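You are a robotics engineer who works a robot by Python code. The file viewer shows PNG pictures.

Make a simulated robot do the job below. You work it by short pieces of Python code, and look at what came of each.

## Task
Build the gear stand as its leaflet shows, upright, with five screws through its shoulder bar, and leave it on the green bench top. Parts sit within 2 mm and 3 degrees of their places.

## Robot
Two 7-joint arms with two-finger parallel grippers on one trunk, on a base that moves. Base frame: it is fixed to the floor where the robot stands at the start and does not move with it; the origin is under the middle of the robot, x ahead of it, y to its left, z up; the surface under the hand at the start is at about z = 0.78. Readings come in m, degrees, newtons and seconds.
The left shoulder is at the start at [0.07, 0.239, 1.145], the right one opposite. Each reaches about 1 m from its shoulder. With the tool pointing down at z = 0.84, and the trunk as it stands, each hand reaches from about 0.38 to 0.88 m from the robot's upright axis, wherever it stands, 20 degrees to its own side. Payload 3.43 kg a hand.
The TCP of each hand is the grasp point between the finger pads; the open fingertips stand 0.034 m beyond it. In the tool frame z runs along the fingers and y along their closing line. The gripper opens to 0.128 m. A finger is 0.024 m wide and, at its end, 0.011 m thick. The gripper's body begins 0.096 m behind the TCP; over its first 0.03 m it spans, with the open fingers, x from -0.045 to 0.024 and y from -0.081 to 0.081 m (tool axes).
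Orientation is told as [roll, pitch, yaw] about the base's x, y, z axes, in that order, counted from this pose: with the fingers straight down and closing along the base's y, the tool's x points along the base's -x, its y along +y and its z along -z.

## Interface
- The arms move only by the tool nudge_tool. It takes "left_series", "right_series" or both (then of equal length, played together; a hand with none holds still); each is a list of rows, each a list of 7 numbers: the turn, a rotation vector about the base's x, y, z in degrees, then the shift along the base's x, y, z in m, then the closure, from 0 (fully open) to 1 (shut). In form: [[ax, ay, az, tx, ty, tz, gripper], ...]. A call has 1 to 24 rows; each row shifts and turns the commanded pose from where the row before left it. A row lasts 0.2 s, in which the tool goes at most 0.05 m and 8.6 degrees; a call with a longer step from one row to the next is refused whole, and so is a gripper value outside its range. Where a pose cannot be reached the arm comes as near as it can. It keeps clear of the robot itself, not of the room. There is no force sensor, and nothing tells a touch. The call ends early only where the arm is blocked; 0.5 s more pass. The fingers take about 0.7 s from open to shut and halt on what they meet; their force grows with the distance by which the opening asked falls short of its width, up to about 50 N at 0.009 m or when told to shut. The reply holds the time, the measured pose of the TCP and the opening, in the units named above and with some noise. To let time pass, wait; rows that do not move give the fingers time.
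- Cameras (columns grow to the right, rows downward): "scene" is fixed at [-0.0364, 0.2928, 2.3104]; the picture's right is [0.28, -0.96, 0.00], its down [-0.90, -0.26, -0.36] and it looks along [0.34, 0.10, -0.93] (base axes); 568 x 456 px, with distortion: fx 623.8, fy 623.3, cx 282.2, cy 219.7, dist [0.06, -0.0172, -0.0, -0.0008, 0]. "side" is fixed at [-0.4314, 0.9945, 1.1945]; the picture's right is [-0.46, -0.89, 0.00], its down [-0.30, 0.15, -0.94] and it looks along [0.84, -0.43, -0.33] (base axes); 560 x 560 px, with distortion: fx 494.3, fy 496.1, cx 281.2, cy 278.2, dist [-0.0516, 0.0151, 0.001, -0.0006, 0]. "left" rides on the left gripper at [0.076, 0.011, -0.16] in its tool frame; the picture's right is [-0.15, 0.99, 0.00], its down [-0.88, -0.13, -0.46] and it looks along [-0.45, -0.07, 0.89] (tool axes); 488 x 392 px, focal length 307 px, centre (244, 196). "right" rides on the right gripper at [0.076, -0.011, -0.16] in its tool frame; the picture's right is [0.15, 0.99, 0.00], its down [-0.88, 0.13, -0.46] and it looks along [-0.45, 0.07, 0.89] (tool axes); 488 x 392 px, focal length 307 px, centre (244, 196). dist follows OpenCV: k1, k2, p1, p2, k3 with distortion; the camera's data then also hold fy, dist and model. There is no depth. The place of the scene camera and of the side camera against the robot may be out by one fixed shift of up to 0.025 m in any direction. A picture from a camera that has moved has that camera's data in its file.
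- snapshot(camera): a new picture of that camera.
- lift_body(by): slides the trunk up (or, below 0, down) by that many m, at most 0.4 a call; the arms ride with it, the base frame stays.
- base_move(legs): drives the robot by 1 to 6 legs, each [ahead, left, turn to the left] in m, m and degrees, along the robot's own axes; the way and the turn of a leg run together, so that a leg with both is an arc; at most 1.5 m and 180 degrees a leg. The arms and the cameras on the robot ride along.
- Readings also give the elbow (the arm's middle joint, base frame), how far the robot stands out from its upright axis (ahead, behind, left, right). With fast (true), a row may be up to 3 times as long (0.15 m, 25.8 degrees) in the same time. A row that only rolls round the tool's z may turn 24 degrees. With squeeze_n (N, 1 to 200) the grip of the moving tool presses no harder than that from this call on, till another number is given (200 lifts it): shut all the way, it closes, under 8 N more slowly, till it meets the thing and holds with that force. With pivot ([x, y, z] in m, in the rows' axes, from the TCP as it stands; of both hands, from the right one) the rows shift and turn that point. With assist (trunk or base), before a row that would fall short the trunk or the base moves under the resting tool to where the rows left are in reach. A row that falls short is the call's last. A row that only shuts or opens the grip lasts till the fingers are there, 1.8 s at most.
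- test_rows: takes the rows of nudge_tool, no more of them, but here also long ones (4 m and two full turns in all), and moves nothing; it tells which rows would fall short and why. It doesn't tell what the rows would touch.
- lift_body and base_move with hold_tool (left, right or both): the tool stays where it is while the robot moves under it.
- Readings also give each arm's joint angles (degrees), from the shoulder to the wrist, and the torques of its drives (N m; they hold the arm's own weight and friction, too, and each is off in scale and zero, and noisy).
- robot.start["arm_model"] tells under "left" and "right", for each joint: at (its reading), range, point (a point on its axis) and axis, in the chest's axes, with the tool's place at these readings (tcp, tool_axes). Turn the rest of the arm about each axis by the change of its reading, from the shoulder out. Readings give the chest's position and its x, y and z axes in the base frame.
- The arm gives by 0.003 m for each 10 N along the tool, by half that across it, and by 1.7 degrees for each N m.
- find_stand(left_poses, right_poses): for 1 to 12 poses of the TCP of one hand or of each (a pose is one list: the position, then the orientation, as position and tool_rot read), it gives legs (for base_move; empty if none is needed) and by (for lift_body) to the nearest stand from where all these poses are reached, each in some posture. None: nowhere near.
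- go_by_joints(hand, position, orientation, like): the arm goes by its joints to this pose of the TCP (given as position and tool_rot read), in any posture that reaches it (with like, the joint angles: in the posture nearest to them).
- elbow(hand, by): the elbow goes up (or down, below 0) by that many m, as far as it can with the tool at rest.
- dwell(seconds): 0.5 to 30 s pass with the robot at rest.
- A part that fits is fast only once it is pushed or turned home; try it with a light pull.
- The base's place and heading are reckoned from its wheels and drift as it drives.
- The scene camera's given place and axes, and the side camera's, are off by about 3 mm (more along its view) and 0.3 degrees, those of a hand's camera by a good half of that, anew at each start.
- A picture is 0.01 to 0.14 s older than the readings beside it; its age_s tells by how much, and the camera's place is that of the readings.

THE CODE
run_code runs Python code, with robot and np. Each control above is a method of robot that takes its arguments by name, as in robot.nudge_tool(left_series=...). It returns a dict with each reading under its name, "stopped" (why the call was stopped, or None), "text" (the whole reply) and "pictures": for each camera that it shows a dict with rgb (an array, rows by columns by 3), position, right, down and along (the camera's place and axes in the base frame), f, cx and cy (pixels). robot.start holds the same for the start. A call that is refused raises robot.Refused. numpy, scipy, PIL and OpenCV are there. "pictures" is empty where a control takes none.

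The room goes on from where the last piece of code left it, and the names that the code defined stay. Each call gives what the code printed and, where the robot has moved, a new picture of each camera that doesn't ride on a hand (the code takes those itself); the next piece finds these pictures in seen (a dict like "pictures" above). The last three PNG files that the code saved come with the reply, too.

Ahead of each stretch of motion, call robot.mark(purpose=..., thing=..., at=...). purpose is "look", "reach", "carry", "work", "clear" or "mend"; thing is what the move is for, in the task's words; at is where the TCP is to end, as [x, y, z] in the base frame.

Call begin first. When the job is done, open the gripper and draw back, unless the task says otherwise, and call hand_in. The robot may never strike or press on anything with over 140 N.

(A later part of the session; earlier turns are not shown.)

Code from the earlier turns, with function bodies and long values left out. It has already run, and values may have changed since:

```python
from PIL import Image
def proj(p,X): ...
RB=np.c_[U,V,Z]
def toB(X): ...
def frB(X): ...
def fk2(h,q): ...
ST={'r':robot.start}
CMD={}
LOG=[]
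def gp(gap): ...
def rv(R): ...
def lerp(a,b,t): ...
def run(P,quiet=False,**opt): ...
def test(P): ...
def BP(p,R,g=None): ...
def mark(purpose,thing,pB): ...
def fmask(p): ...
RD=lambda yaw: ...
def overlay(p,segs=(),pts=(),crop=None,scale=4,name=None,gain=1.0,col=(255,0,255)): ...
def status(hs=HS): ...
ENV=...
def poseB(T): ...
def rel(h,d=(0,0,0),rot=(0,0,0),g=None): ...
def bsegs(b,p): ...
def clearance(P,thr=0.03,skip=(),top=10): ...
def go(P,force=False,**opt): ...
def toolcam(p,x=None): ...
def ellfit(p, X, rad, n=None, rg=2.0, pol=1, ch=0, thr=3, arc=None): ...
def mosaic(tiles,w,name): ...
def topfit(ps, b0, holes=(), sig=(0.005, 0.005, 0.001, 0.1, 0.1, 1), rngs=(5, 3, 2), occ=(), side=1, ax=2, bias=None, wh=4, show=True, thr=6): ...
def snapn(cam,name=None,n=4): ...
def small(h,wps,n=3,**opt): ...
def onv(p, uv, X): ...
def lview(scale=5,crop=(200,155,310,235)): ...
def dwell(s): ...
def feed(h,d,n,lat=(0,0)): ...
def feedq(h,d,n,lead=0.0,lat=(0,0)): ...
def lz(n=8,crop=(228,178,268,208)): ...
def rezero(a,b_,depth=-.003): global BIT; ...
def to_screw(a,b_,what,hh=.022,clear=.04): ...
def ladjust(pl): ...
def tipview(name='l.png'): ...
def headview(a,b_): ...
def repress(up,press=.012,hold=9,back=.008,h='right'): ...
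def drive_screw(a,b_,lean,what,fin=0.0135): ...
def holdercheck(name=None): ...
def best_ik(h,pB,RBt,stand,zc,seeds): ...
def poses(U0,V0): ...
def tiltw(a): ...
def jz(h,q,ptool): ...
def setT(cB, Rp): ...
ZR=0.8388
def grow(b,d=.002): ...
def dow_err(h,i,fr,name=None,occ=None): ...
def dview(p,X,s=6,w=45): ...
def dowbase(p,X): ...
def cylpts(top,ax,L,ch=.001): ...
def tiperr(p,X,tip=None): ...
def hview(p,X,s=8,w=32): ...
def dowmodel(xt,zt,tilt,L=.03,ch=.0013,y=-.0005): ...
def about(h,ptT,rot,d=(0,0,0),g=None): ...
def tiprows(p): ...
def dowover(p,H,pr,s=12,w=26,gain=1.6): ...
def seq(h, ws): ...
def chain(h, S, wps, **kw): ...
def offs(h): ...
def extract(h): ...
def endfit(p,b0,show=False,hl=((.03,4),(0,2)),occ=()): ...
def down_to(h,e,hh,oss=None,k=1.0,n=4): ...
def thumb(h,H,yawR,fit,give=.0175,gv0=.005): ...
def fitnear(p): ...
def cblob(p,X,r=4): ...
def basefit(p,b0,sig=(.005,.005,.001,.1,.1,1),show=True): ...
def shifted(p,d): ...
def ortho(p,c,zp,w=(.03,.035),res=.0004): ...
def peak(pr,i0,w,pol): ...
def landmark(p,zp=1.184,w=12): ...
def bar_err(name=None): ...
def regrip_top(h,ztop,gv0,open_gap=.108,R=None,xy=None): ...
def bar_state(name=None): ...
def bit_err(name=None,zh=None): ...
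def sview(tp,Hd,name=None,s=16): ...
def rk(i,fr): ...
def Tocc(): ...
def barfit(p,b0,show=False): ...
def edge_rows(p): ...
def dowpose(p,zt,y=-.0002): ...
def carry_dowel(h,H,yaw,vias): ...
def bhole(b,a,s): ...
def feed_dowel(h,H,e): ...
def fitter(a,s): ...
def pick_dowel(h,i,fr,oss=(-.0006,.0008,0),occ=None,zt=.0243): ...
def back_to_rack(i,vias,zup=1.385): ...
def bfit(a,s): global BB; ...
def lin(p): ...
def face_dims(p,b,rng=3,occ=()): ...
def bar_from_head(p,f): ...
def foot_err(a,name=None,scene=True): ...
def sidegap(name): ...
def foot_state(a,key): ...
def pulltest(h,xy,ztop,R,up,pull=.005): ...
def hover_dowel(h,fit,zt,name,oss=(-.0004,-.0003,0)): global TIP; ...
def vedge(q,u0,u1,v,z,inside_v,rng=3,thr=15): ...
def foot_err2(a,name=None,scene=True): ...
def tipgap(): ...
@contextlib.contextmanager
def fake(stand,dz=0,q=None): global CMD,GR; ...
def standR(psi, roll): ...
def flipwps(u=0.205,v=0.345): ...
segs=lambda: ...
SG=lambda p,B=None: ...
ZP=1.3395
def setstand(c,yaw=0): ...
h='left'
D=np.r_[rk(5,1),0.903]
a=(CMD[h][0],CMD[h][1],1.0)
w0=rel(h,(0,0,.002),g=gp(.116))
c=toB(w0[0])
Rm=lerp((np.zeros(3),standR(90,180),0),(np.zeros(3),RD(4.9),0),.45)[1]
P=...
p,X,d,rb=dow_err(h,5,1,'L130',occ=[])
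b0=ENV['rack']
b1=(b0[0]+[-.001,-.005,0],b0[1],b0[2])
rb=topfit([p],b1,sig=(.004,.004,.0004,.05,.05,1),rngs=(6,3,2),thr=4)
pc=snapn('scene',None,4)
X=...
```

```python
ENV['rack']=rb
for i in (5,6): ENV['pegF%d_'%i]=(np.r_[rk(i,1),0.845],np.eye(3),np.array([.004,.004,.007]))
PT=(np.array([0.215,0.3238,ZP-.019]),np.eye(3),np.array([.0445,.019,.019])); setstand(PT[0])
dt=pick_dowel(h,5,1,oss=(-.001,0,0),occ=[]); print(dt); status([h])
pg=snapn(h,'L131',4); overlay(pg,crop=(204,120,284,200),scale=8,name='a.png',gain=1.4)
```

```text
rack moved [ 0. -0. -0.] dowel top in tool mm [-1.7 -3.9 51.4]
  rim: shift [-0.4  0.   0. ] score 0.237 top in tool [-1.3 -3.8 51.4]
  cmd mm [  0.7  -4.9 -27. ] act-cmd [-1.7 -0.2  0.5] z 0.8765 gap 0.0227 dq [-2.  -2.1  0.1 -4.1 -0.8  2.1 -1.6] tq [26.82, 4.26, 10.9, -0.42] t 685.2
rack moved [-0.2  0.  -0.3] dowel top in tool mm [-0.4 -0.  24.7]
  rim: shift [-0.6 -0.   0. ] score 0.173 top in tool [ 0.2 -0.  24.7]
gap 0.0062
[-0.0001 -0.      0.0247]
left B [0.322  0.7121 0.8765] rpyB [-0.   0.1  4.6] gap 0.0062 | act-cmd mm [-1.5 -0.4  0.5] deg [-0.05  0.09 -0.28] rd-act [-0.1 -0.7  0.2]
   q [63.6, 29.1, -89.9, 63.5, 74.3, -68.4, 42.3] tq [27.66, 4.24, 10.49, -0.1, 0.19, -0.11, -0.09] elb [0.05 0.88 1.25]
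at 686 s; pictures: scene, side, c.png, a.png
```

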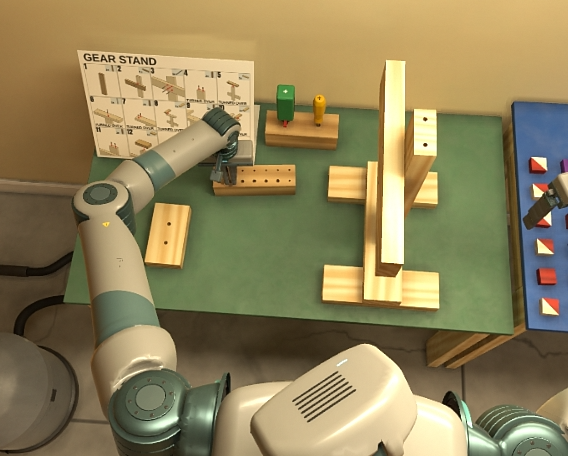

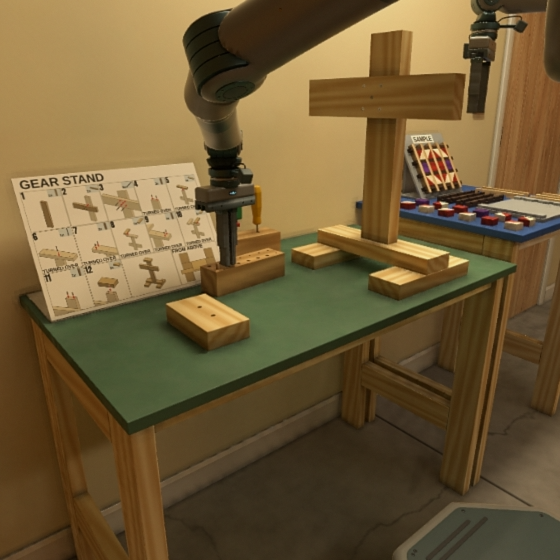

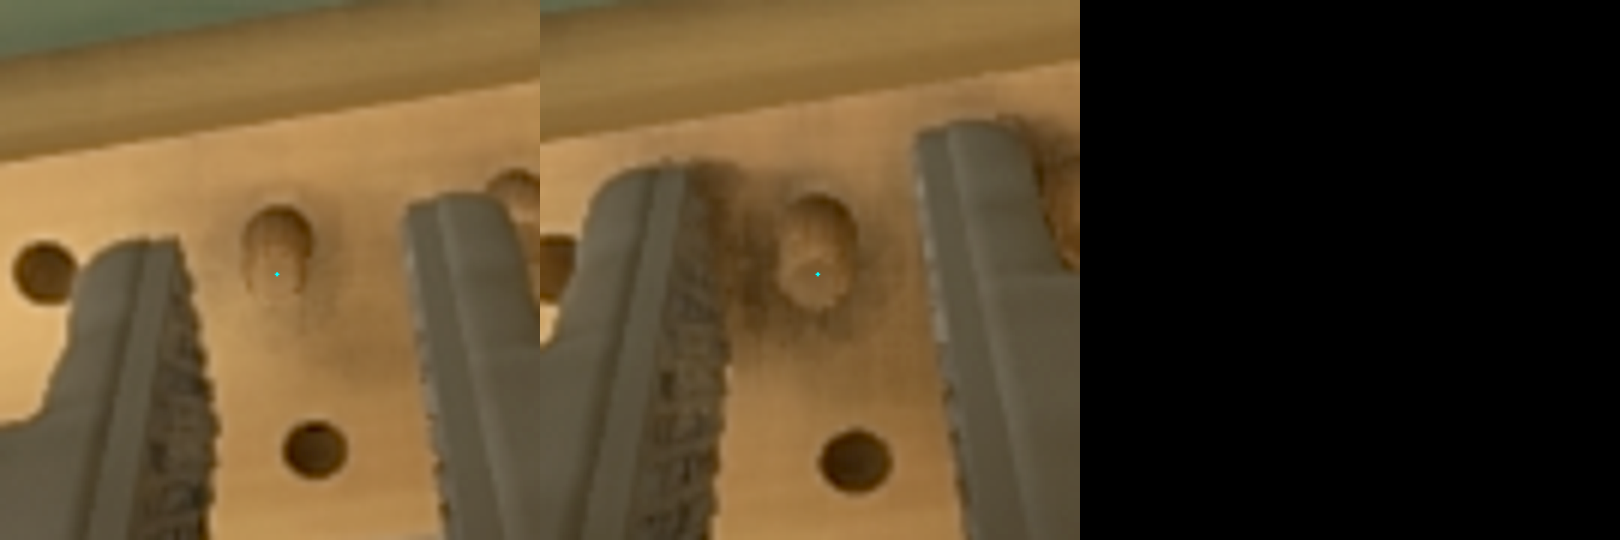

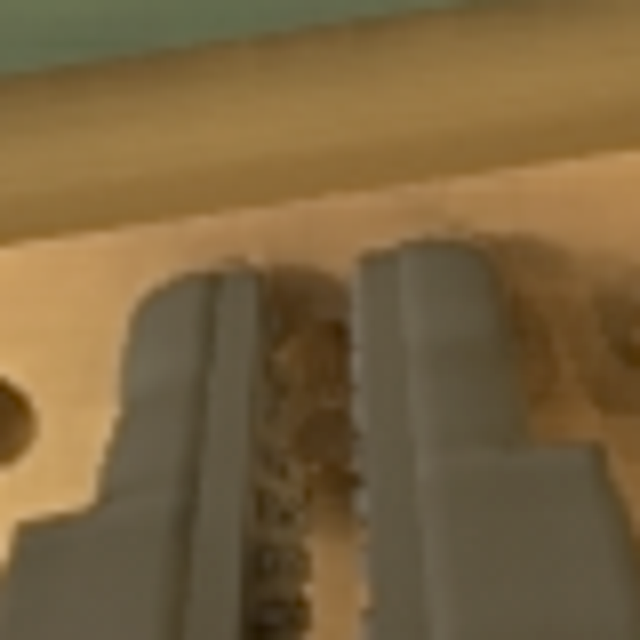

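```python
Hh=lambda s,b=None:(b or PT)[0]+(b or PT)[1]@[s,0,.019]
H=Hh(.025)
for yaw in (4.9,-20):
    S=extract(h); c=toB(S[-1][0])
    P=chain(h,S,[BP(c+[0.0,0,.05],RD(4.9)),BP((0.29,0.62,1.25),RD(4.9*.6+yaw*.4)),BP((0.255,0.46,1.44),RD(yaw)),BP(H+[0,0,.125],RD(yaw)),BP(H+[0,0,.087],RD(yaw))],speed=.85)
    clearance(P,thr=.07); test(P)
```

```text
left q min [  63.   -7.  -90.   58.   75. -110.   41.] max [110.  34. -76.  89. 102. -68.  76.] end [ 108.   -6.  -77.   60.  100. -108.   76.] err 0.0001 elbow end [0.1  0.61 1.55]
near (of 24): l.dowel~rack -0.011@1; l.tip~rack 0.006@1; l.tip~pegF6_ 0.014@2; l.dowel~pegF6_ 0.022@4; l.fin~pegF6_ 0.034@1; l.dowel~post 0.036@24; l.fin~rack 0.046@1; l.dowel~bench 0.048@1; l.tip~post 0.053@24; l.tip~bench 0.065@1
test: 24 rows: every row is in reach
left q min [  63.   -7.  -90.   58.   75. -110.   41.] max [110.  34. -75.  89. 102. -68.  54.] end [ 108.   -6.  -77.   60.  100. -108.   51.] err 0.0001 elbow end [0.1  0.61 1.55]
near (of 24): l.dowel~rack -0.011@1; l.tip~rack 0.006@1; l.tip~pegF6_ 0.014@2; l.dowel~pegF6_ 0.022@4; l.fin~pegF6_ 0.034@1; l.dowel~post 0.036@24; l.fin~rack 0.046@1; l.dowel~bench 0.048@1; l.tip~post 0.053@24; l.tip~bench 0.065@1
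test: 24 rows: every row is in reach
at 686 s; pictures: scene, side
```

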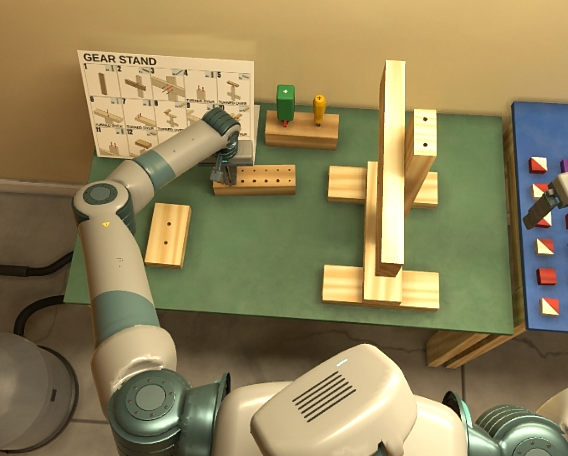

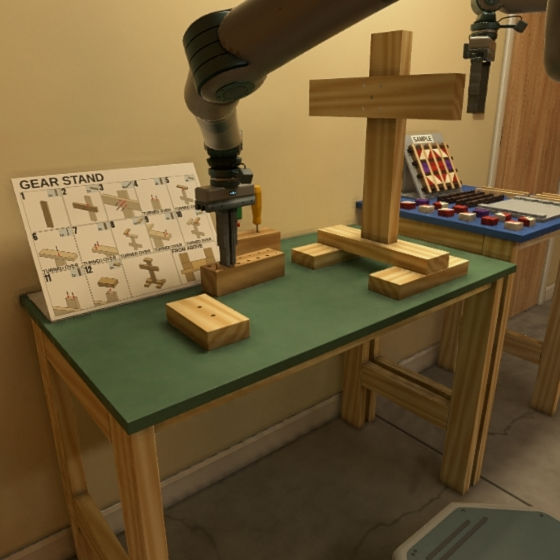

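```python
def carry2(h,H,yaw=4.9):
    mark('carry','dowel',H+[0,0,.05]); S=extract(h); c=toB(S[-1][0])
    go(chain(h,S,[BP(c+[0.0,0,.05],RD(4.9)),BP((0.29,0.62,1.25),RD(yaw)),BP((H[0]+.015,0.46,1.435),RD(yaw)),BP(H+[0,0.004,.112],RD(yaw)),BP(H+[0,0,.085],RD(yaw))],speed=.85))
carry2(h,H)
p=snapn(h,'L132',6)
def topf(p,b0=None,hl=(-.025,.025),show=True):
    b0=b0 or PT; hs=[]
    b=topfit([p],b0,sig=(.005,.005,.0005,.2,.2,1),rngs=(8,4,2),show=False)
    for s in hl:
        X=frB(b[0]+b[1]@[s,0,.019]); uv=proj(p,X)[0]
        if 12<uv[1] and not fmask(p)[int(uv[1])-7:int(uv[1])+8,int(uv[0])-7:int(uv[0])+8].any():
            e=ellfit(p,X,.0042)
            if e: hs.append((p,(s,0,.019),e[0])); 
            if e and show: print('  hole',s,'vs edges mm',((toB(e[2])-toB(X))*1000).round(2),'r %.2f'%(e[1]*1000))
    return topfit([p],b,holes=hs,sig=(.005,.005,.0005,.2,.2,1),rngs=(3,2),show=show)
b=topf(p); print(face_dims(lin(p),b))
overlay(p,segs=bsegs(b,p),pts=[frB(Hh(s,b)) for s in (-.025,.025)],crop=(164,50,324,230),scale=6,name='a.png',gain=1.2)
g=p['rgb'][...,0]; print(g[140:185,241:250])
```

```text
left q min [  63.   -7.  -90.   59.   75. -110.   41.] max [109.  34. -76.  89. 102. -68.  76.] end [ 107.   -6.  -77.   61.  100. -108.   76.] err 0.0001 elbow end [0.11 0.61 1.55]
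near (of 24): l.dowel~rack -0.011@1; l.tip~rack 0.006@1; l.tip~pegF6_ 0.014@2; l.dowel~pegF6_ 0.022@4
test: 24 rows: every row is in reach
t 691.9 rows 24
left B [0.2391 0.3226 1.4253] rpyB [-0.1  0.1  4.6] gap 0.0062 | act-cmd mm [-0.9 -1.2  0.8] deg [-0.08  0.07 -0.25] rd-act [0.2 0.1 0.5]
   q [113.3, -5.6, -87.5, 61.4, 110.4, -100.7, 74.4] tq [27.34, 7.3, 11.4, -2.8, 0.24, -0.06, 0.02] elb [0.09 0.62 1.59]
  hole -0.025 vs edges mm [0.01 0.03 0.  ] r 3.72
face [0.2152 0.3223 1.3204] d mm [ 0.   0.  -0.1] deg [-0.    0.   -0.02] bias 0.18 med px 0.08 edges [(0, 39), (1, 23), (2, 40)]
[   nan -44.61  19.1  -19.09]
[[247 249 251 250 247 250 248 246 244]
 [249 244 230 203 181 237 244 249 246]
 [222 142 113 101  89 117 144 232 249]
 [138  71  70  73  71  67  70 143 241]
 [ 74  59  76  76  76  74  62  93 193]
 [ 45  58  67  69  70  74  69  79 158]
 [ 50  60  68  68  71  74  71  77 151]
 [ 80  55  67  70  72  72  65  79 163]
 [125  59  57  63  65  62  68 134 217]
 [209 130  72  68  79  96 139 217 234]
 [242 221 159 147 164 196 233 242 235]
 [243 242 237 237 237 238 242 233 184]
 [244 243 243 243 243 244 242 197 117]
 [245 245 247 244 246 246 248 209 113]
 [248 246 244 207 217 206 228 145  90]
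 [242 182 143 126 125 121 128  96  88]
 [160 122 107 117 107 109  97  91  89]
 [136 120 115 120 107 109  99  95  90]
 [118 121 115 115 106 106  98  98  89]
 [111 119 116 113 107 104 100 104  91]
 [111 112 114 111 107 100  99 103  92]
 [109 105 107 103 103  97  94  99  92]
 [104  94  95  90  93  88  83  81  90]
 [ 98  86  82  81  86  80  77  83  87]
 [ 88  76  73  74  80  72  78 107  91]
 [ 80  69  67  67  75  65  75 111  89]
 [ 73  64  62  62  68  59  71 112  89]
 [ 65  60  58  60  60  55  64 100  89]
 [ 57  53  55  59  57  57  55  80  91]
 [ 54  56  53  54  55  56  57  83  89]
 [ 55  57  58  60  64  59  59  88  89]
 [ 58  63  65  65  65  59  63  95  92]
 [ 64  69  72  69  70  67  65  88  92]
 [ 70  76  73  71  70  68  68  79  87]
 [ 70  75  73  70  70  69  69  66  70]
 [ 74  77  74  70  71  70  69  61  62]
 [ 74  77  75  72  72  71  67  59  61]
 [ 42  66  67  67  68  66  57  53  63]
 [ 47  95  77  63  58  55  63  63  61]
 [ 47  95 100  98  91  89  98  98  68]
 [ 45  89  95  95  94  94  97  97  83]
 [ 58  96  93  92  92  93  93  80  63]
 [ 47  95  94  91  90  92  94  89  76]
 [ 33  63  92  90  89  91  94  91  83]
 [ 37  50  93  92  89  91  93  93  82]]
at 692 s; pictures: scene, side, a.png
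```

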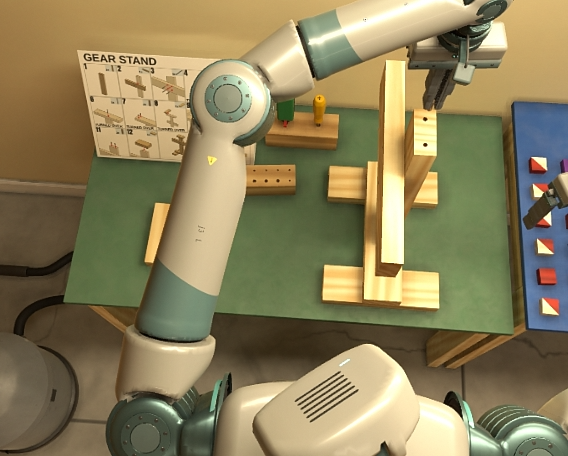

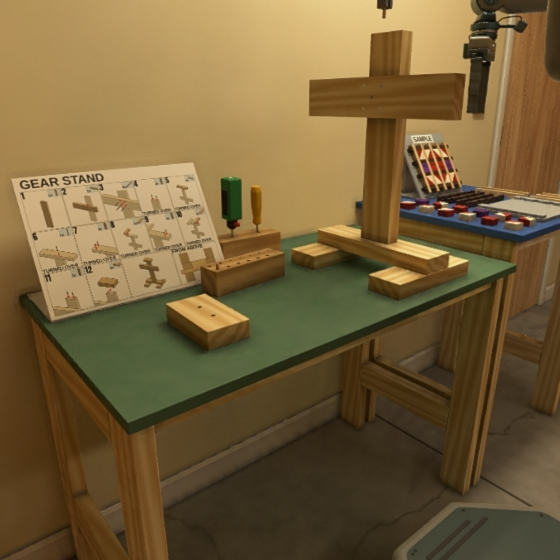

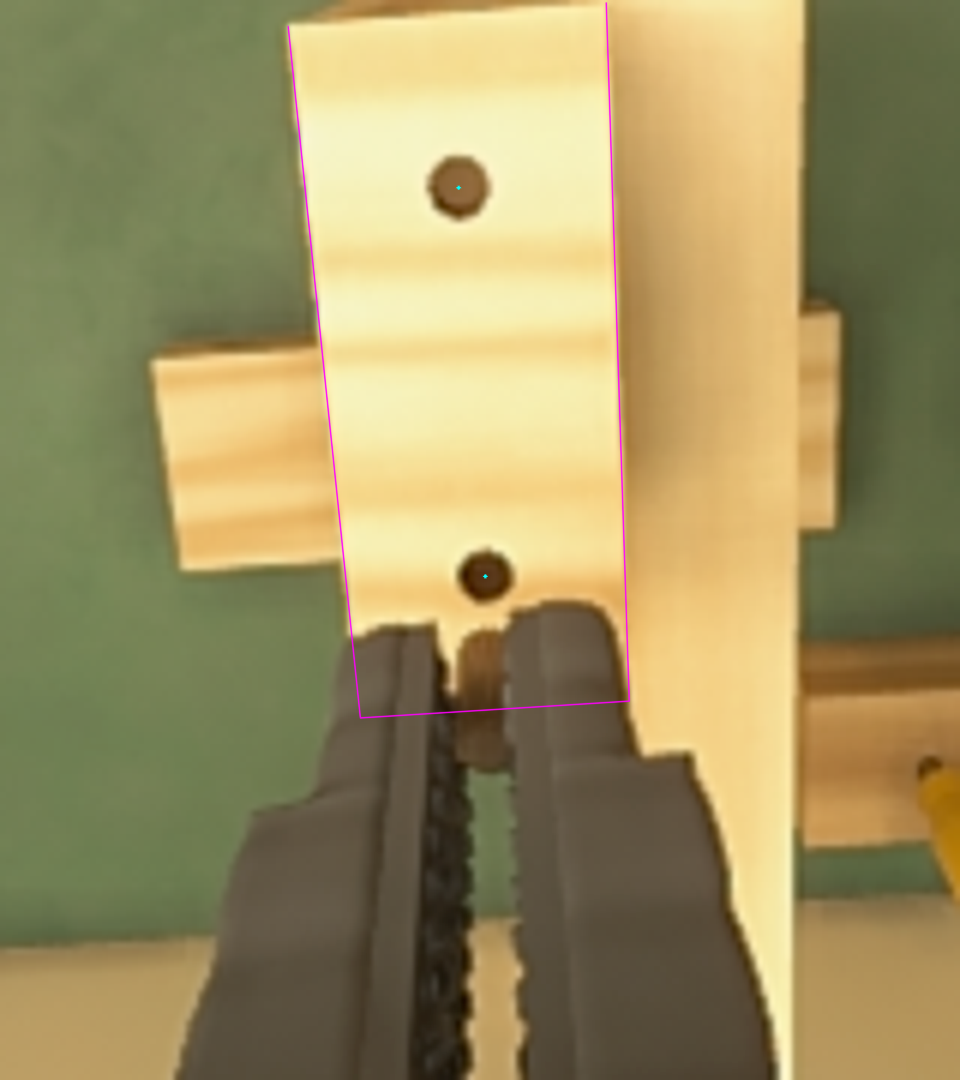

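```python
_edge_rows_R=edge_rows
def edge_rows(p):
    if p['cam']=='right': return _edge_rows_R(p)
    g=(p['rgb'][:,244:247,0].astype(float).mean(1)/255)**2.2
    w=g[147:156]; hi=w.max(); i=147+np.max(np.nonzero(w>.9*hi)[0]); lo=g[i+3:i+5].mean(); tip=i+.5+np.clip((g[i+1:i+4]-lo)/(hi-lo),0,1).sum()-np.clip((hi-g[i])/(hi-lo),0,1)
    G=(p['rgb'][:,244:247,1].astype(float).mean(1)/255)**2.2
    hi=G[181:184].mean(); lo=G[174:177].mean(); top=181.5-np.clip((G[176:182]-lo)/(hi-lo),0,1).sum()
    return tip,top
print(edge_rows(p)); TIP,tl=dowpose(p,0.0247,y=0)
q=toolcam(p); th=np.linspace(0,2*np.pi,40)
for z,r_ in ((.0522,.004),(.0547,.0027),(.0247,.0027),(.0272,.004)):
    uv=proj(q,np.c_[r_*np.cos(th),r_*np.sin(th),0*th+z]); print(z,uv.min(0).round(2),uv.max(0).round(2))
print(p['rgb'][154:166,236:252,0])
print(p['rgb'][172:186,240:252,1])
overlay(p,crop=(224,135,264,195),scale=16,name='a.png',gain=1.3)
```

```text
(np.float64(154.20460060592652), np.float64(178.60700285528094))
  rows [154.2  178.61] top x -0.7 tilt -0.2 tip [-0.8  0.  54.7]
0.0522 [239.1  153.14] [250.24 163.67]
0.0547 [240.94 153.71] [248.38 160.76]
0.0247 [240.62 169.48] [249.08 177.29]
0.0272 [238.64 166.11] [251.02 177.57]
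[[133 246 249 245 245 248 246 244 207 217 206 228 145  90  87  87]
 [110 225 248 247 248 242 182 143 126 125 121 128  96  88  87  86]
 [108 220 250 249 237 160 122 107 117 107 109  97  91  89  87  87]
 [ 94 195 248 247 220 136 120 115 120 107 109  99  95  90  87  86]
 [ 76 156 243 246 161 118 121 115 115 106 106  98  98  89  87  86]
 [ 60 103 211 246 149 111 119 116 113 107 104 100 104  91  87  86]
 [ 56  46 134 229 146 111 112 114 111 107 100  99 103  92  86  86]
 [ 57  35 100 204 140 109 105 107 103 103  97  94  99  92  88  86]
 [ 55  40 101 197 139 104  94  95  90  93  88  83  81  90  87  86]
 [ 49  45 105 196 135  98  86  82  81  86  80  77  83  87  86  85]
 [ 46  52 130 202 128  88  76  73  74  80  72  78 107  91  85  85]
 [ 46  35  83 134  98  80  69  67  67  75  65  75 111  89  85  85]]
[[ 42  45  49  52  48  50  47  48  73  79  73  71]
 [ 47  50  56  53  50  50  49  50  63  74  73  71]
 [ 53  51  56  53  50  50  50  51  51  57  72  72]
 [ 56  55  58  55  51  52  51  51  45  49  73  72]
 [ 48  57  59  57  53  54  53  51  46  50  73  73]
 [ 19  29  53  52  52  53  51  45  43  53  75  73]
 [ 21  40  89  70  55  51  50  60  59  55  75  72]
 [ 26  46  96 102 101  93  93 103 101  66  74  72]
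 [ 27  46  95 103 104 102 103 106 102  82  76  71]
 [ 30  59 103 102 102 102 102 101  84  61  68  70]
 [ 23  46 101 103 101 100 101 101  91  71  69  70]
 [ 30  30  66 100 100  99 100 101  93  78  72  70]
 [ 34  33  52 100 102 100 101 101  96  79  71  70]
 [ 35  40  50  94 103 101 101 102 101  84  71  69]]
at 692 s; pictures: a.png
```

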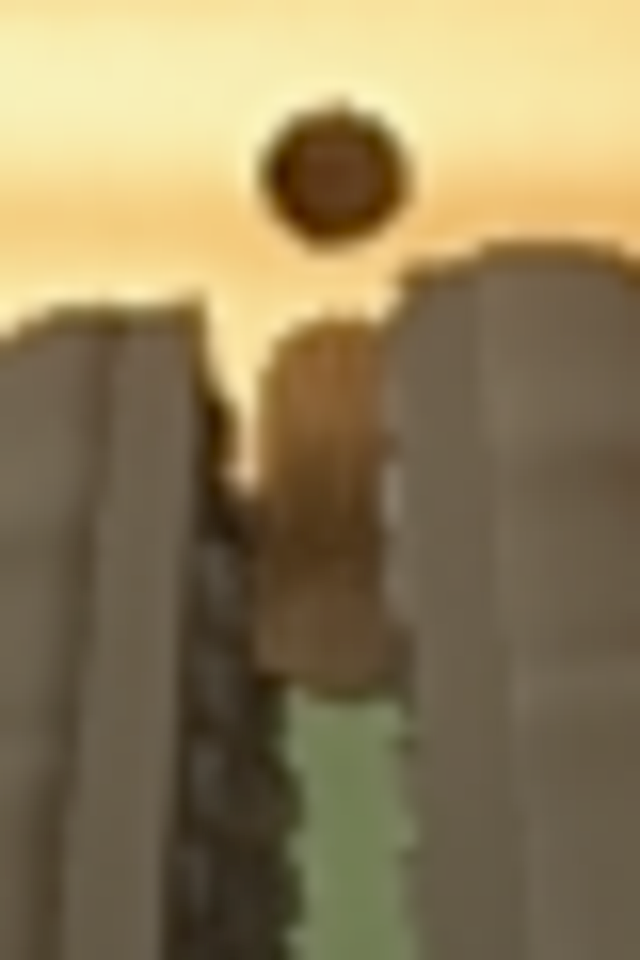

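```python
PT=b
def fitH(s,hl=(-.025,.025)):
    def f(p):
        global PTl
        PTl=topf(p,hl=hl,show=False); return Hh(s,PTl)
    return f
def tiprows(p):
    g=p['rgb'][:,244:247,0].mean(1); print('  rows 147..',g[147:160].round().astype(int),'175..',g[175:182].round().astype(int))
H,e=hover_dowel(h,fitH(.025),.0247,'L133',oss=(-.001,-.0006,0)); print(H,TIP)
```

```text
rows [154.2  178.61] top x -0.8 tilt -0.2 tip [-0.9  0.3 54.7]
  hole - tip mm [  0.8  -0.5 -31.3] tilt [-0.07 -0.08]
  cmd mm [  0.9  -1.  -27.1] act-cmd [-1.2 -1.5  0.2] z 1.3976 gap 0.0062 dq [-2.3  0.6 -0.6  2.7 -1.5  2.   1.4] tq [26.28, 6.51, 11.0, -2.76] t 693.0
  hole - tip mm [ 0.4  0.8 -3.7] tilt [-0.04 -0.09]
  rows 147.. [231 230 228 229 229 133  49  75  98 102 101 102 104] 175.. [ 71  74  72  98 191 200 159]
[0.2405 0.3224 1.3392] [-0.0004  0.0003  0.0547]
at 693 s; pictures: scene, side, a.png
```

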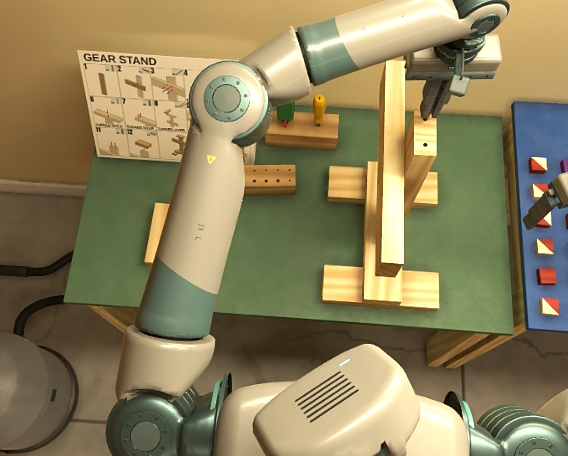

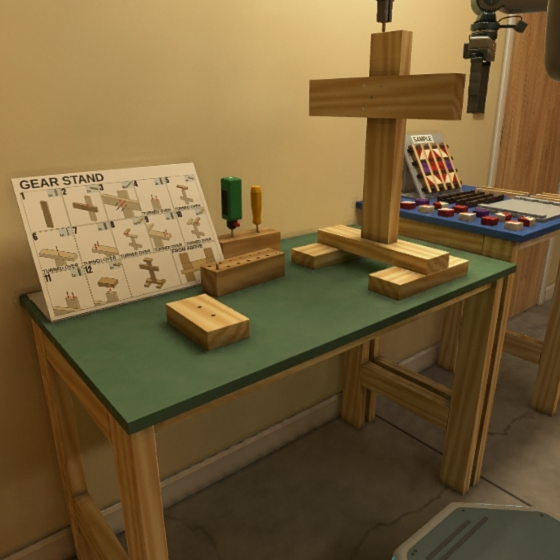

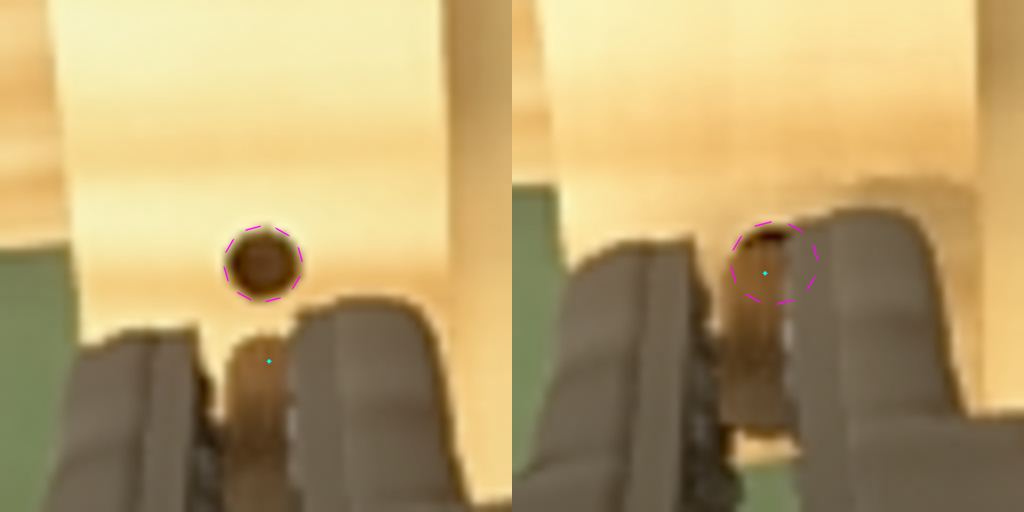

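```python
gv=feed_dowel(h,H,e*[1.5,1.5,1]); print(gv)
p=snapn(h,'L134',3); Hn=fitH(.025)(p); tiperr(p,Hn); tiprows(p); Image.fromarray(hview(p,Hn,10)).save('a.png')
```

```text
cmd mm [ 0.3  0.5 -7.7] act-cmd [-0.6 -0.   0.9] z 1.3906 gap 0.0062 dq [-0.7  0.5 -0.1  1.  -0.5  0.6  0.3] tq [25.17, 7.11, 9.47, -2.9] t 694.7
  cmd mm [ 0.   0.  -9.5] act-cmd [-1.1 -0.6  6.7] z 1.3869 gap 0.0062 dq [-0.4  0.2 -0.1  0.5 -0.4  0.4  0.3] tq [19.4, 4.54, 5.63, -2.2] t 695.7
  depth mm 7.0
0.006475887160963145
  hole - tip mm [ 0.  -0.2  7.2] tilt [ 0.19 -0.4 ]
  rows 147.. [191 193 192 183 166 146 131 131 130 121  74  65  71] 175.. [ 61  63  60  77 149 161 156]
at 696 s; pictures: scene, side, a.png
```

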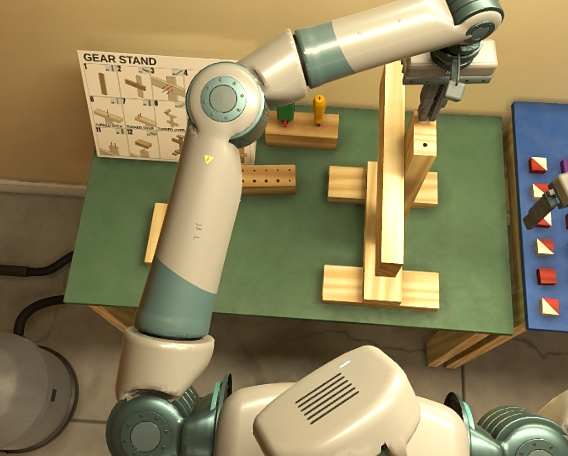

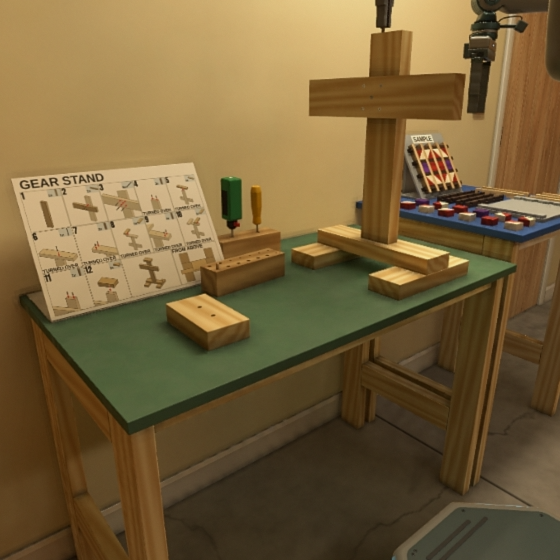

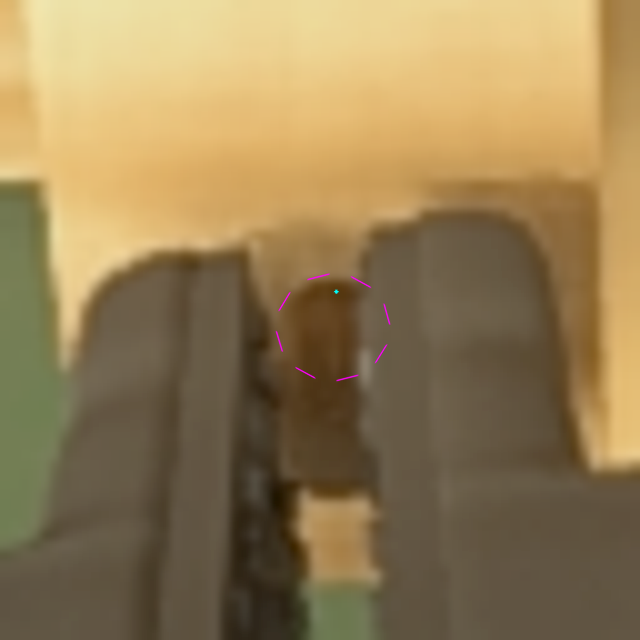

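```python
pr,p=thumb(h,H,RD(4.9),fitH(.025),give=.018,gv0=.0055); status([h])
ps=snapn('side',None,3)
mosaic([hview(p,H,8,40),overlay(ps,crop=(350,0,430,80),scale=8)],2,'a.png')
```

```text
proud mm 14.8 give 19.2 hole in tool [-1.   0.1 48.8] tq [6.17, -0.96, -2.74, 0.67] t 699.7
left B [0.2383 0.3232 1.3883] rpyB [-0.6 -0.7  4.6] gap 0.0001 | act-cmd mm [-2.7  0.4 19.2] deg [-0.5  -0.79 -0.31] rd-act [-0.3  0.1 -0.3]
   q [110.4, -4.4, -88.9, 65.6, 108.2, -97.0, 76.4] tq [6.17, -0.96, -2.74, 0.67, 1.06, -0.59, 0.05] elb [0.1  0.63 1.57]
at 700 s; pictures: scene, side, a.png
```

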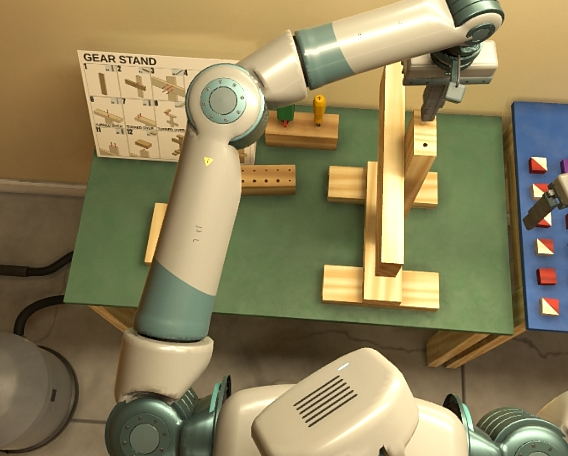

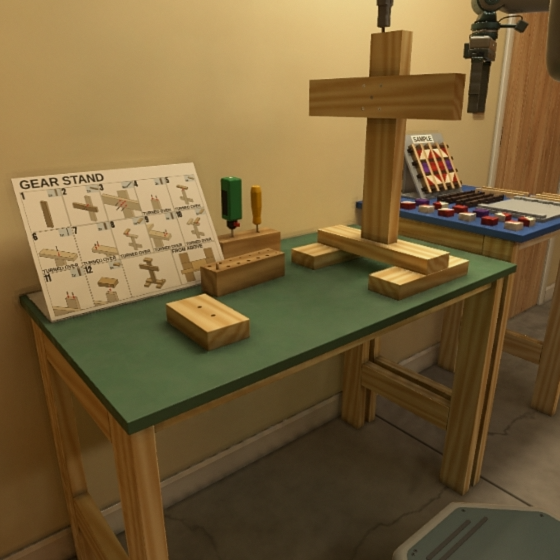

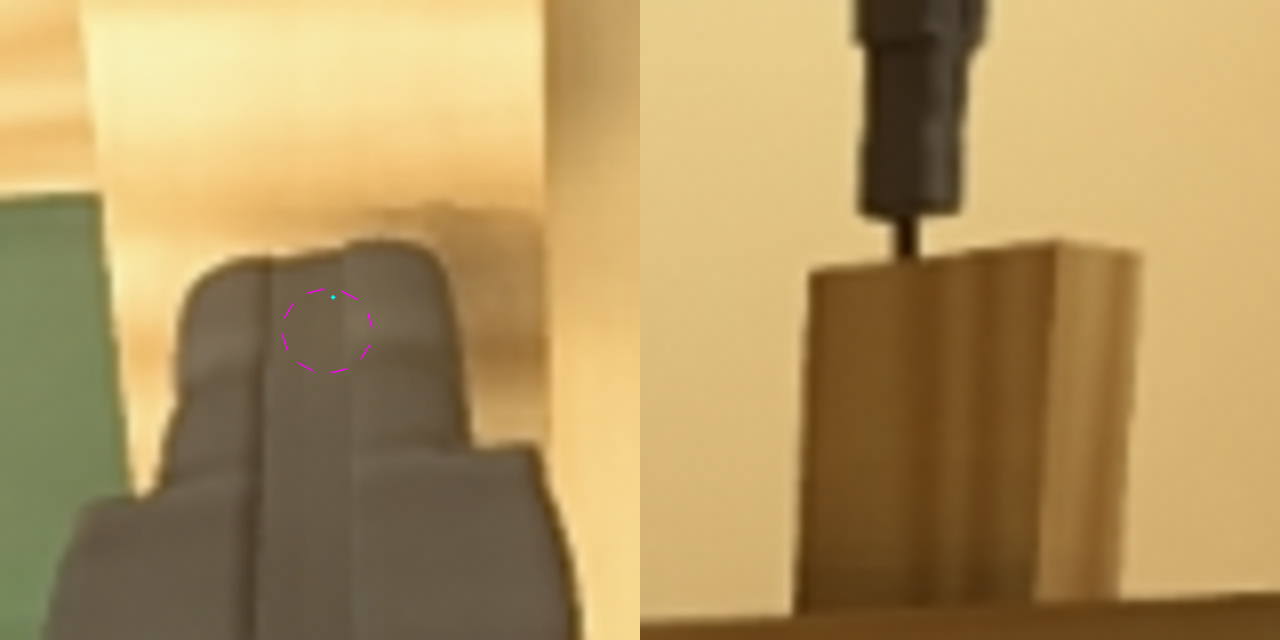

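```python
def Jz(h,q=None):
    q=np.array(ST['r'][h+'_joint angles'] if q is None else q,float); A=np.array(ST['r']['chest axes']).T; p0=fk2(h,q)[0]
    return np.array([(A@(fk2(h,q+np.eye(7)[i]*.01)[0]-p0))/np.radians(.01) for i in range(7)])@RB
J=Jz(h); print(J.round(3))
tq0=np.array([26.28,6.51,11.0,-2.76,0.24,-0.06,0.02]); tq=np.array(ST['r'][h+'_joint torques']); d=tq0-tq
print(d.round(2),'Fz',(d/J[:,2]).round(0),np.linalg.lstsq(J,d,rcond=None)[0].round(1))
for l in LOG[-400:]:
    pass
```

```text
[[ 0.03  -0.002  0.536]
 [ 0.352  0.489  0.132]
 [-0.134 -0.216  0.306]
 [-0.285 -0.065 -0.105]
 [-0.222 -0.073 -0.003]
 [ 0.074 -0.224  0.003]
 [ 0.    -0.     0.   ]]
[20.11  7.47 13.74 -3.43 -0.82  0.53 -0.03] Fz [    38.     56.     45.     33.    248.    208. -31358.] [ 0.7  1.5 39.8]
at 700 s; pictures: none, as the robot has not moved
```

```python
def force(h,tq0):
    J=Jz(h); d=np.array(tq0)-np.array(ST['r'][h+'_joint torques']); return np.linalg.lstsq(J,d,rcond=None)[0].round(1)
def proud(h,fit):
    p=snapn(h,None,3); Hn=fit(p); t,R=poseB(p['tcp']); pr=t[2]-.034-Hn[2]
    print('proud mm %.1f give %.1f'%(pr*1000,offs(h)[2]*1000),'hole in tool',((Hn-t)@R*1000).round(1),'z %.4f'%t[2]); return pr,p
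small(h,[rel(h,(0,0,-.009))],n=4); print(force(h,tq0)); pr,p=proud(h,fitH(.025))
```

```text
cmd mm [ 0.  0. -9.] act-cmd [-2.9  1.1 27.4] z 1.3875 gap 0.0001 dq [-0.1  0.1  0.1  0.2 -0.4  0.3  0. ] tq [-3.53, -5.54, -9.73, 1.58] t 700.7
[-0.9  4.5 59.4]
proud mm 14.2 give 27.4 hole in tool [-0.8  0.2 48.2] z 1.3875
at 701 s; pictures: scene, side
```

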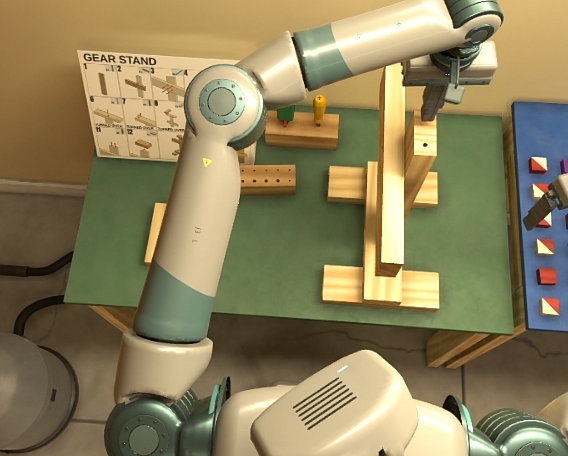

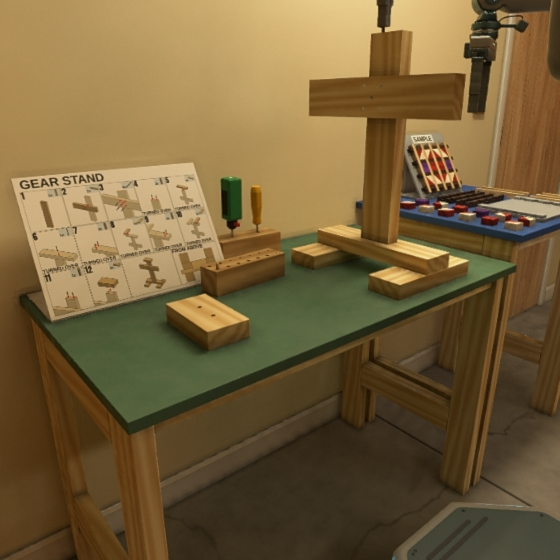

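```python
small(h,[rel(h,(0,0,-.005))],n=3); print(force(h,tq0)); pr,p=proud(h,fitH(.025))
```

```text
cmd mm [ 0.  0. -5.] act-cmd [-3.3  0.2 31.8] z 1.3869 gap 0.0001 dq [-0.1  0.   0.   0.  -0.1  0.1  0. ] tq [-8.27, -7.06, -12.73, 2.62] t 701.5
[-0.2  4.5 68.5]
proud mm 13.7 give 31.8 hole in tool [-0.8  0.2 47.8] z 1.3869
at 702 s; pictures: scene, side
```

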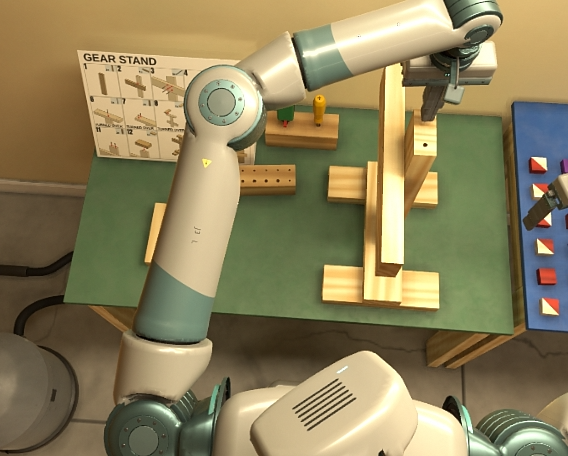

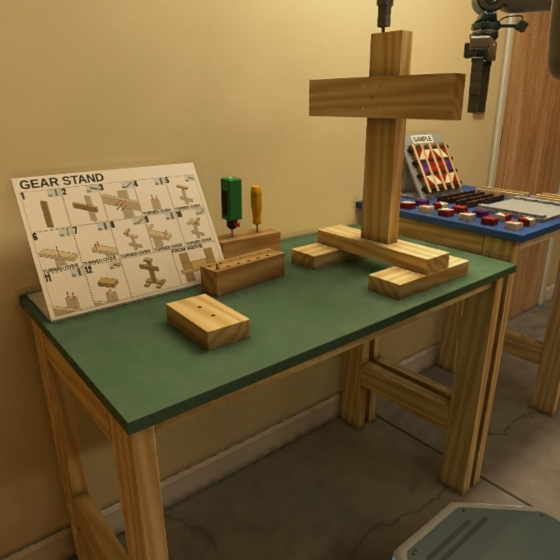

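```python
ENV['dowF']=(H+[0,0,.007],np.eye(3),np.array([.004,.004,.007]))
D=np.r_[rk(6,1),0.903]; mark('reach','dowel',D-[0,0,.027])
S=seq(h,[rel(h,(0,0,z)) for z in (.010,.024,.040)])
P=chain(h,S,[BP(H+[0,0.004,.085],RD(4.9)),BP((0.255,0.46,1.42),RD(4.9),gp(.022)),BP((0.30,0.65,1.22),RD(4.9)),BP((D[0],D[1]-.003,0.96),RD(4.9)),BP(D+[.001,.0005,0],RD(4.9))],speed=.85)
go(P)
p,X,d,rb=dow_err(h,6,1,'L135',occ=[]); Y=dowbase(p,X)
overlay(p,segs=bsegs(rb,p)+bsegs(ENV['cap'],p),pts=[frB(X)],scale=2,name='a.png',gain=1.3)
```

```text
left q min [  71.   -6. -102.   60.   84. -101.   41.] max [112.  36. -88.  87. 110. -64.  76.] end [  71.   32. -102.   64.   84.  -64.   41.] err 0.0000 elbow end [0.06 0.89 1.29]
near (of 23): l.tip~post -0.008@1; l.tip~dowF 0.007@1; l.fin~dowF 0.019@1; l.tip~pegF6_ 0.020@23
test: 23 rows: every row is in reach
t 707.3 rows 23
left B [0.321  0.7446 0.902 ] rpyB [ 0.  -0.   4.6] gap 0.0212 | act-cmd mm [ 0.2  1.9 -1. ] deg [ 0.04 -0.04 -0.26] rd-act [ 0.5 -0.3  0.2]
   q [71.3, 32.8, -102.1, 67.2, 83.1, -63.4, 42.7] tq [27.07, 4.3, 11.4, -1.39, 0.22, -0.17, -0.13] elb [0.06 0.91 1.29]
rack moved [ 0.6 -0.   0.3] dowel top in tool mm [ 1.1 -2.4 50.2]
  rim: shift [-0.3 -0.2  0. ] score 0.204 top in tool [ 1.4 -2.6 50.2]
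at 707 s; pictures: scene, side, a.png
```

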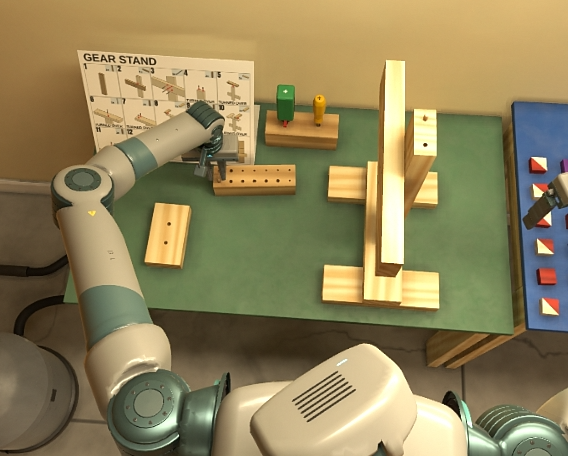

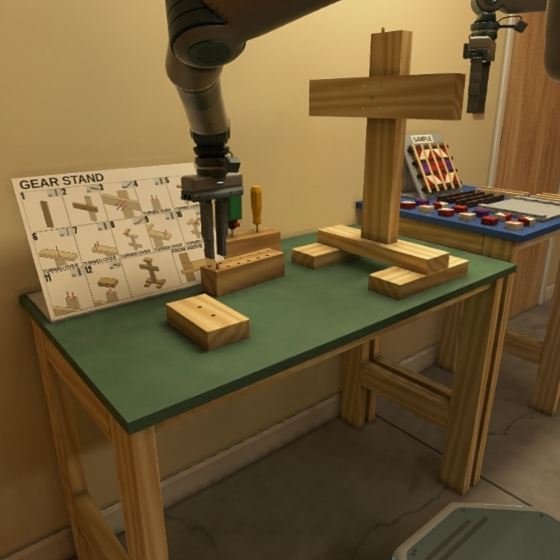

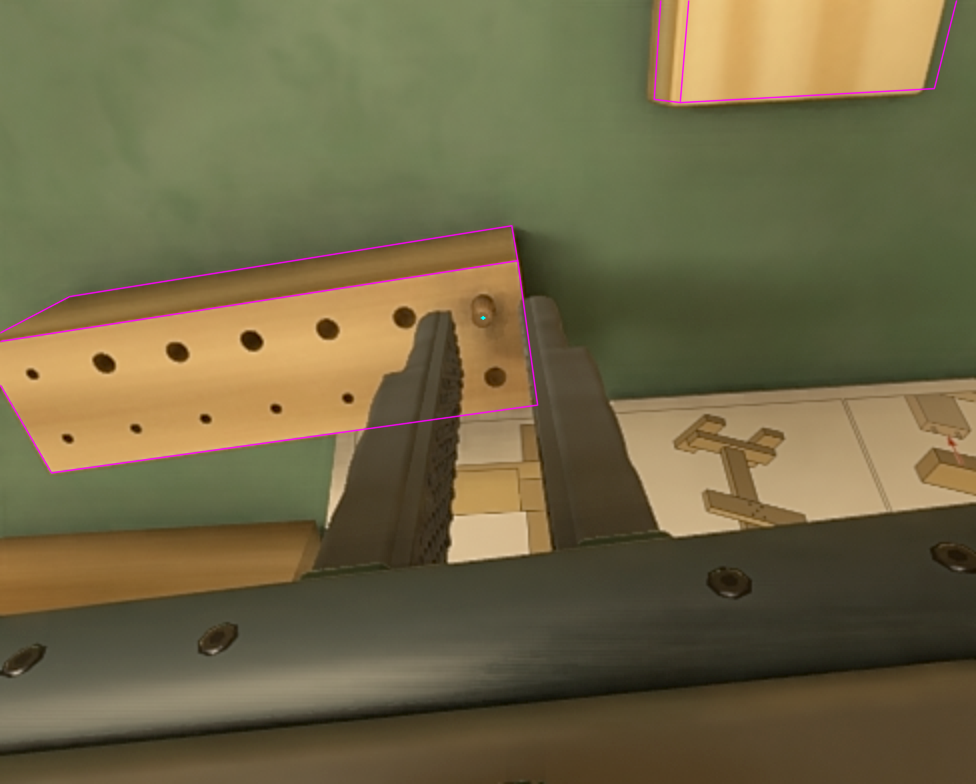

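```python
pcap=[p]
dt=pick_dowel(h,6,1,oss=(-.0002,.001,-.0002),occ=[]); print(dt); zt=dt[2]
H=Hh(-.025); carry2(h,H+[0.001,0.001,0])
p=snapn(h,'L136',6); b=topf(p,hl=(-.025,)); print(face_dims(lin(p),b)); dowpose(p,zt,y=.0003)
overlay(p,segs=bsegs(b,p),pts=[frB(Hh(s,b)) for s in (-.025,.025)],crop=(164,90,324,250),scale=6,name='a.png',gain=1.2)
print(p['rgb'][147:160,244:247,0].T,p['rgb'][173:185,244:247,1].T)
```

```text
rack moved [ 0.6 -0.   0.3] dowel top in tool mm [ 1.1 -2.4 50.2]
  rim: shift [-0.3 -0.2  0. ] score 0.204 top in tool [ 1.4 -2.6 50.2]
  cmd mm [ -0.7  -1.8 -26.4] act-cmd [-1.8  1.1 -0. ] z 0.8766 gap 0.0212 dq [-2.3 -1.4  0.2 -2.8 -0.7  1.7 -1. ] tq [26.91, 5.63, 10.85, -1.06] t 708.6
rack moved [-0.  -0.3 -0. ] dowel top in tool mm [-1.3 -0.1 24.8]
  rim: shift [-0.6 -0.   0. ] score 0.147 top in tool [-0.8 -0.1 24.8]
gap 0.0061
[-0.0011 -0.0001  0.0248]
left q min [  69.   -3. -102.   62.   83. -101.   40.] max [115.  36. -85.  91. 113. -62.  83.] end [114.  -3. -86.  72. 112. -99.  83.] err 0.0000 elbow end [0.09 0.64 1.59]
near (of 24): l.dowel~rack -0.010@1; l.tip~rack 0.007@1
test: 24 rows: every row is in reach
t 715.1 rows 24
left B [0.1904 0.3225 1.4237] rpyB [ 0.  -0.   4.5] gap 0.0061 | act-cmd mm [-0.8 -0.9 -0.7] deg [ 0.01 -0.04 -0.35] rd-act [-0.  -0.3 -0.1]
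   q [113.8, -3.0, -85.6, 72.8, 111.9, -99.5, 83.4] tq [26.11, 6.81, 11.99, -3.01, 0.23, -0.09, -0.05] elb [0.09 0.64 1.6 ]
face [0.2146 0.3221 1.3203] d mm [ 0. -0. -0.] deg [-0.   -0.   -0.02] bias 0.21 med px 0.08 edges [(0, 9), (1, 23), (2, 11)]
[   nan -44.61  19.11 -19.13]
  rows [155.53 180.12] top x -1.9 tilt 0.1 tip [-1.9  0.3 54.8]
[[ 69 153 244 244 237 233 230 234 235 152 127 133 133]
 [ 75 162 243 244 237 234 229 233 235 141 117 122 122]
 [102 207 245 241 236 233 230 233 233 155 120 120 119]] [[ 40  43  44  43  42  39  50 132 189 185 176 175]
 [ 41  42  43  44  43  40  41 112 188 180 169 165]
 [ 41  42  43  44  42  38  41 116 187 180 169 164]]
at 715 s; pictures: scene, side, c.png, a.png
```

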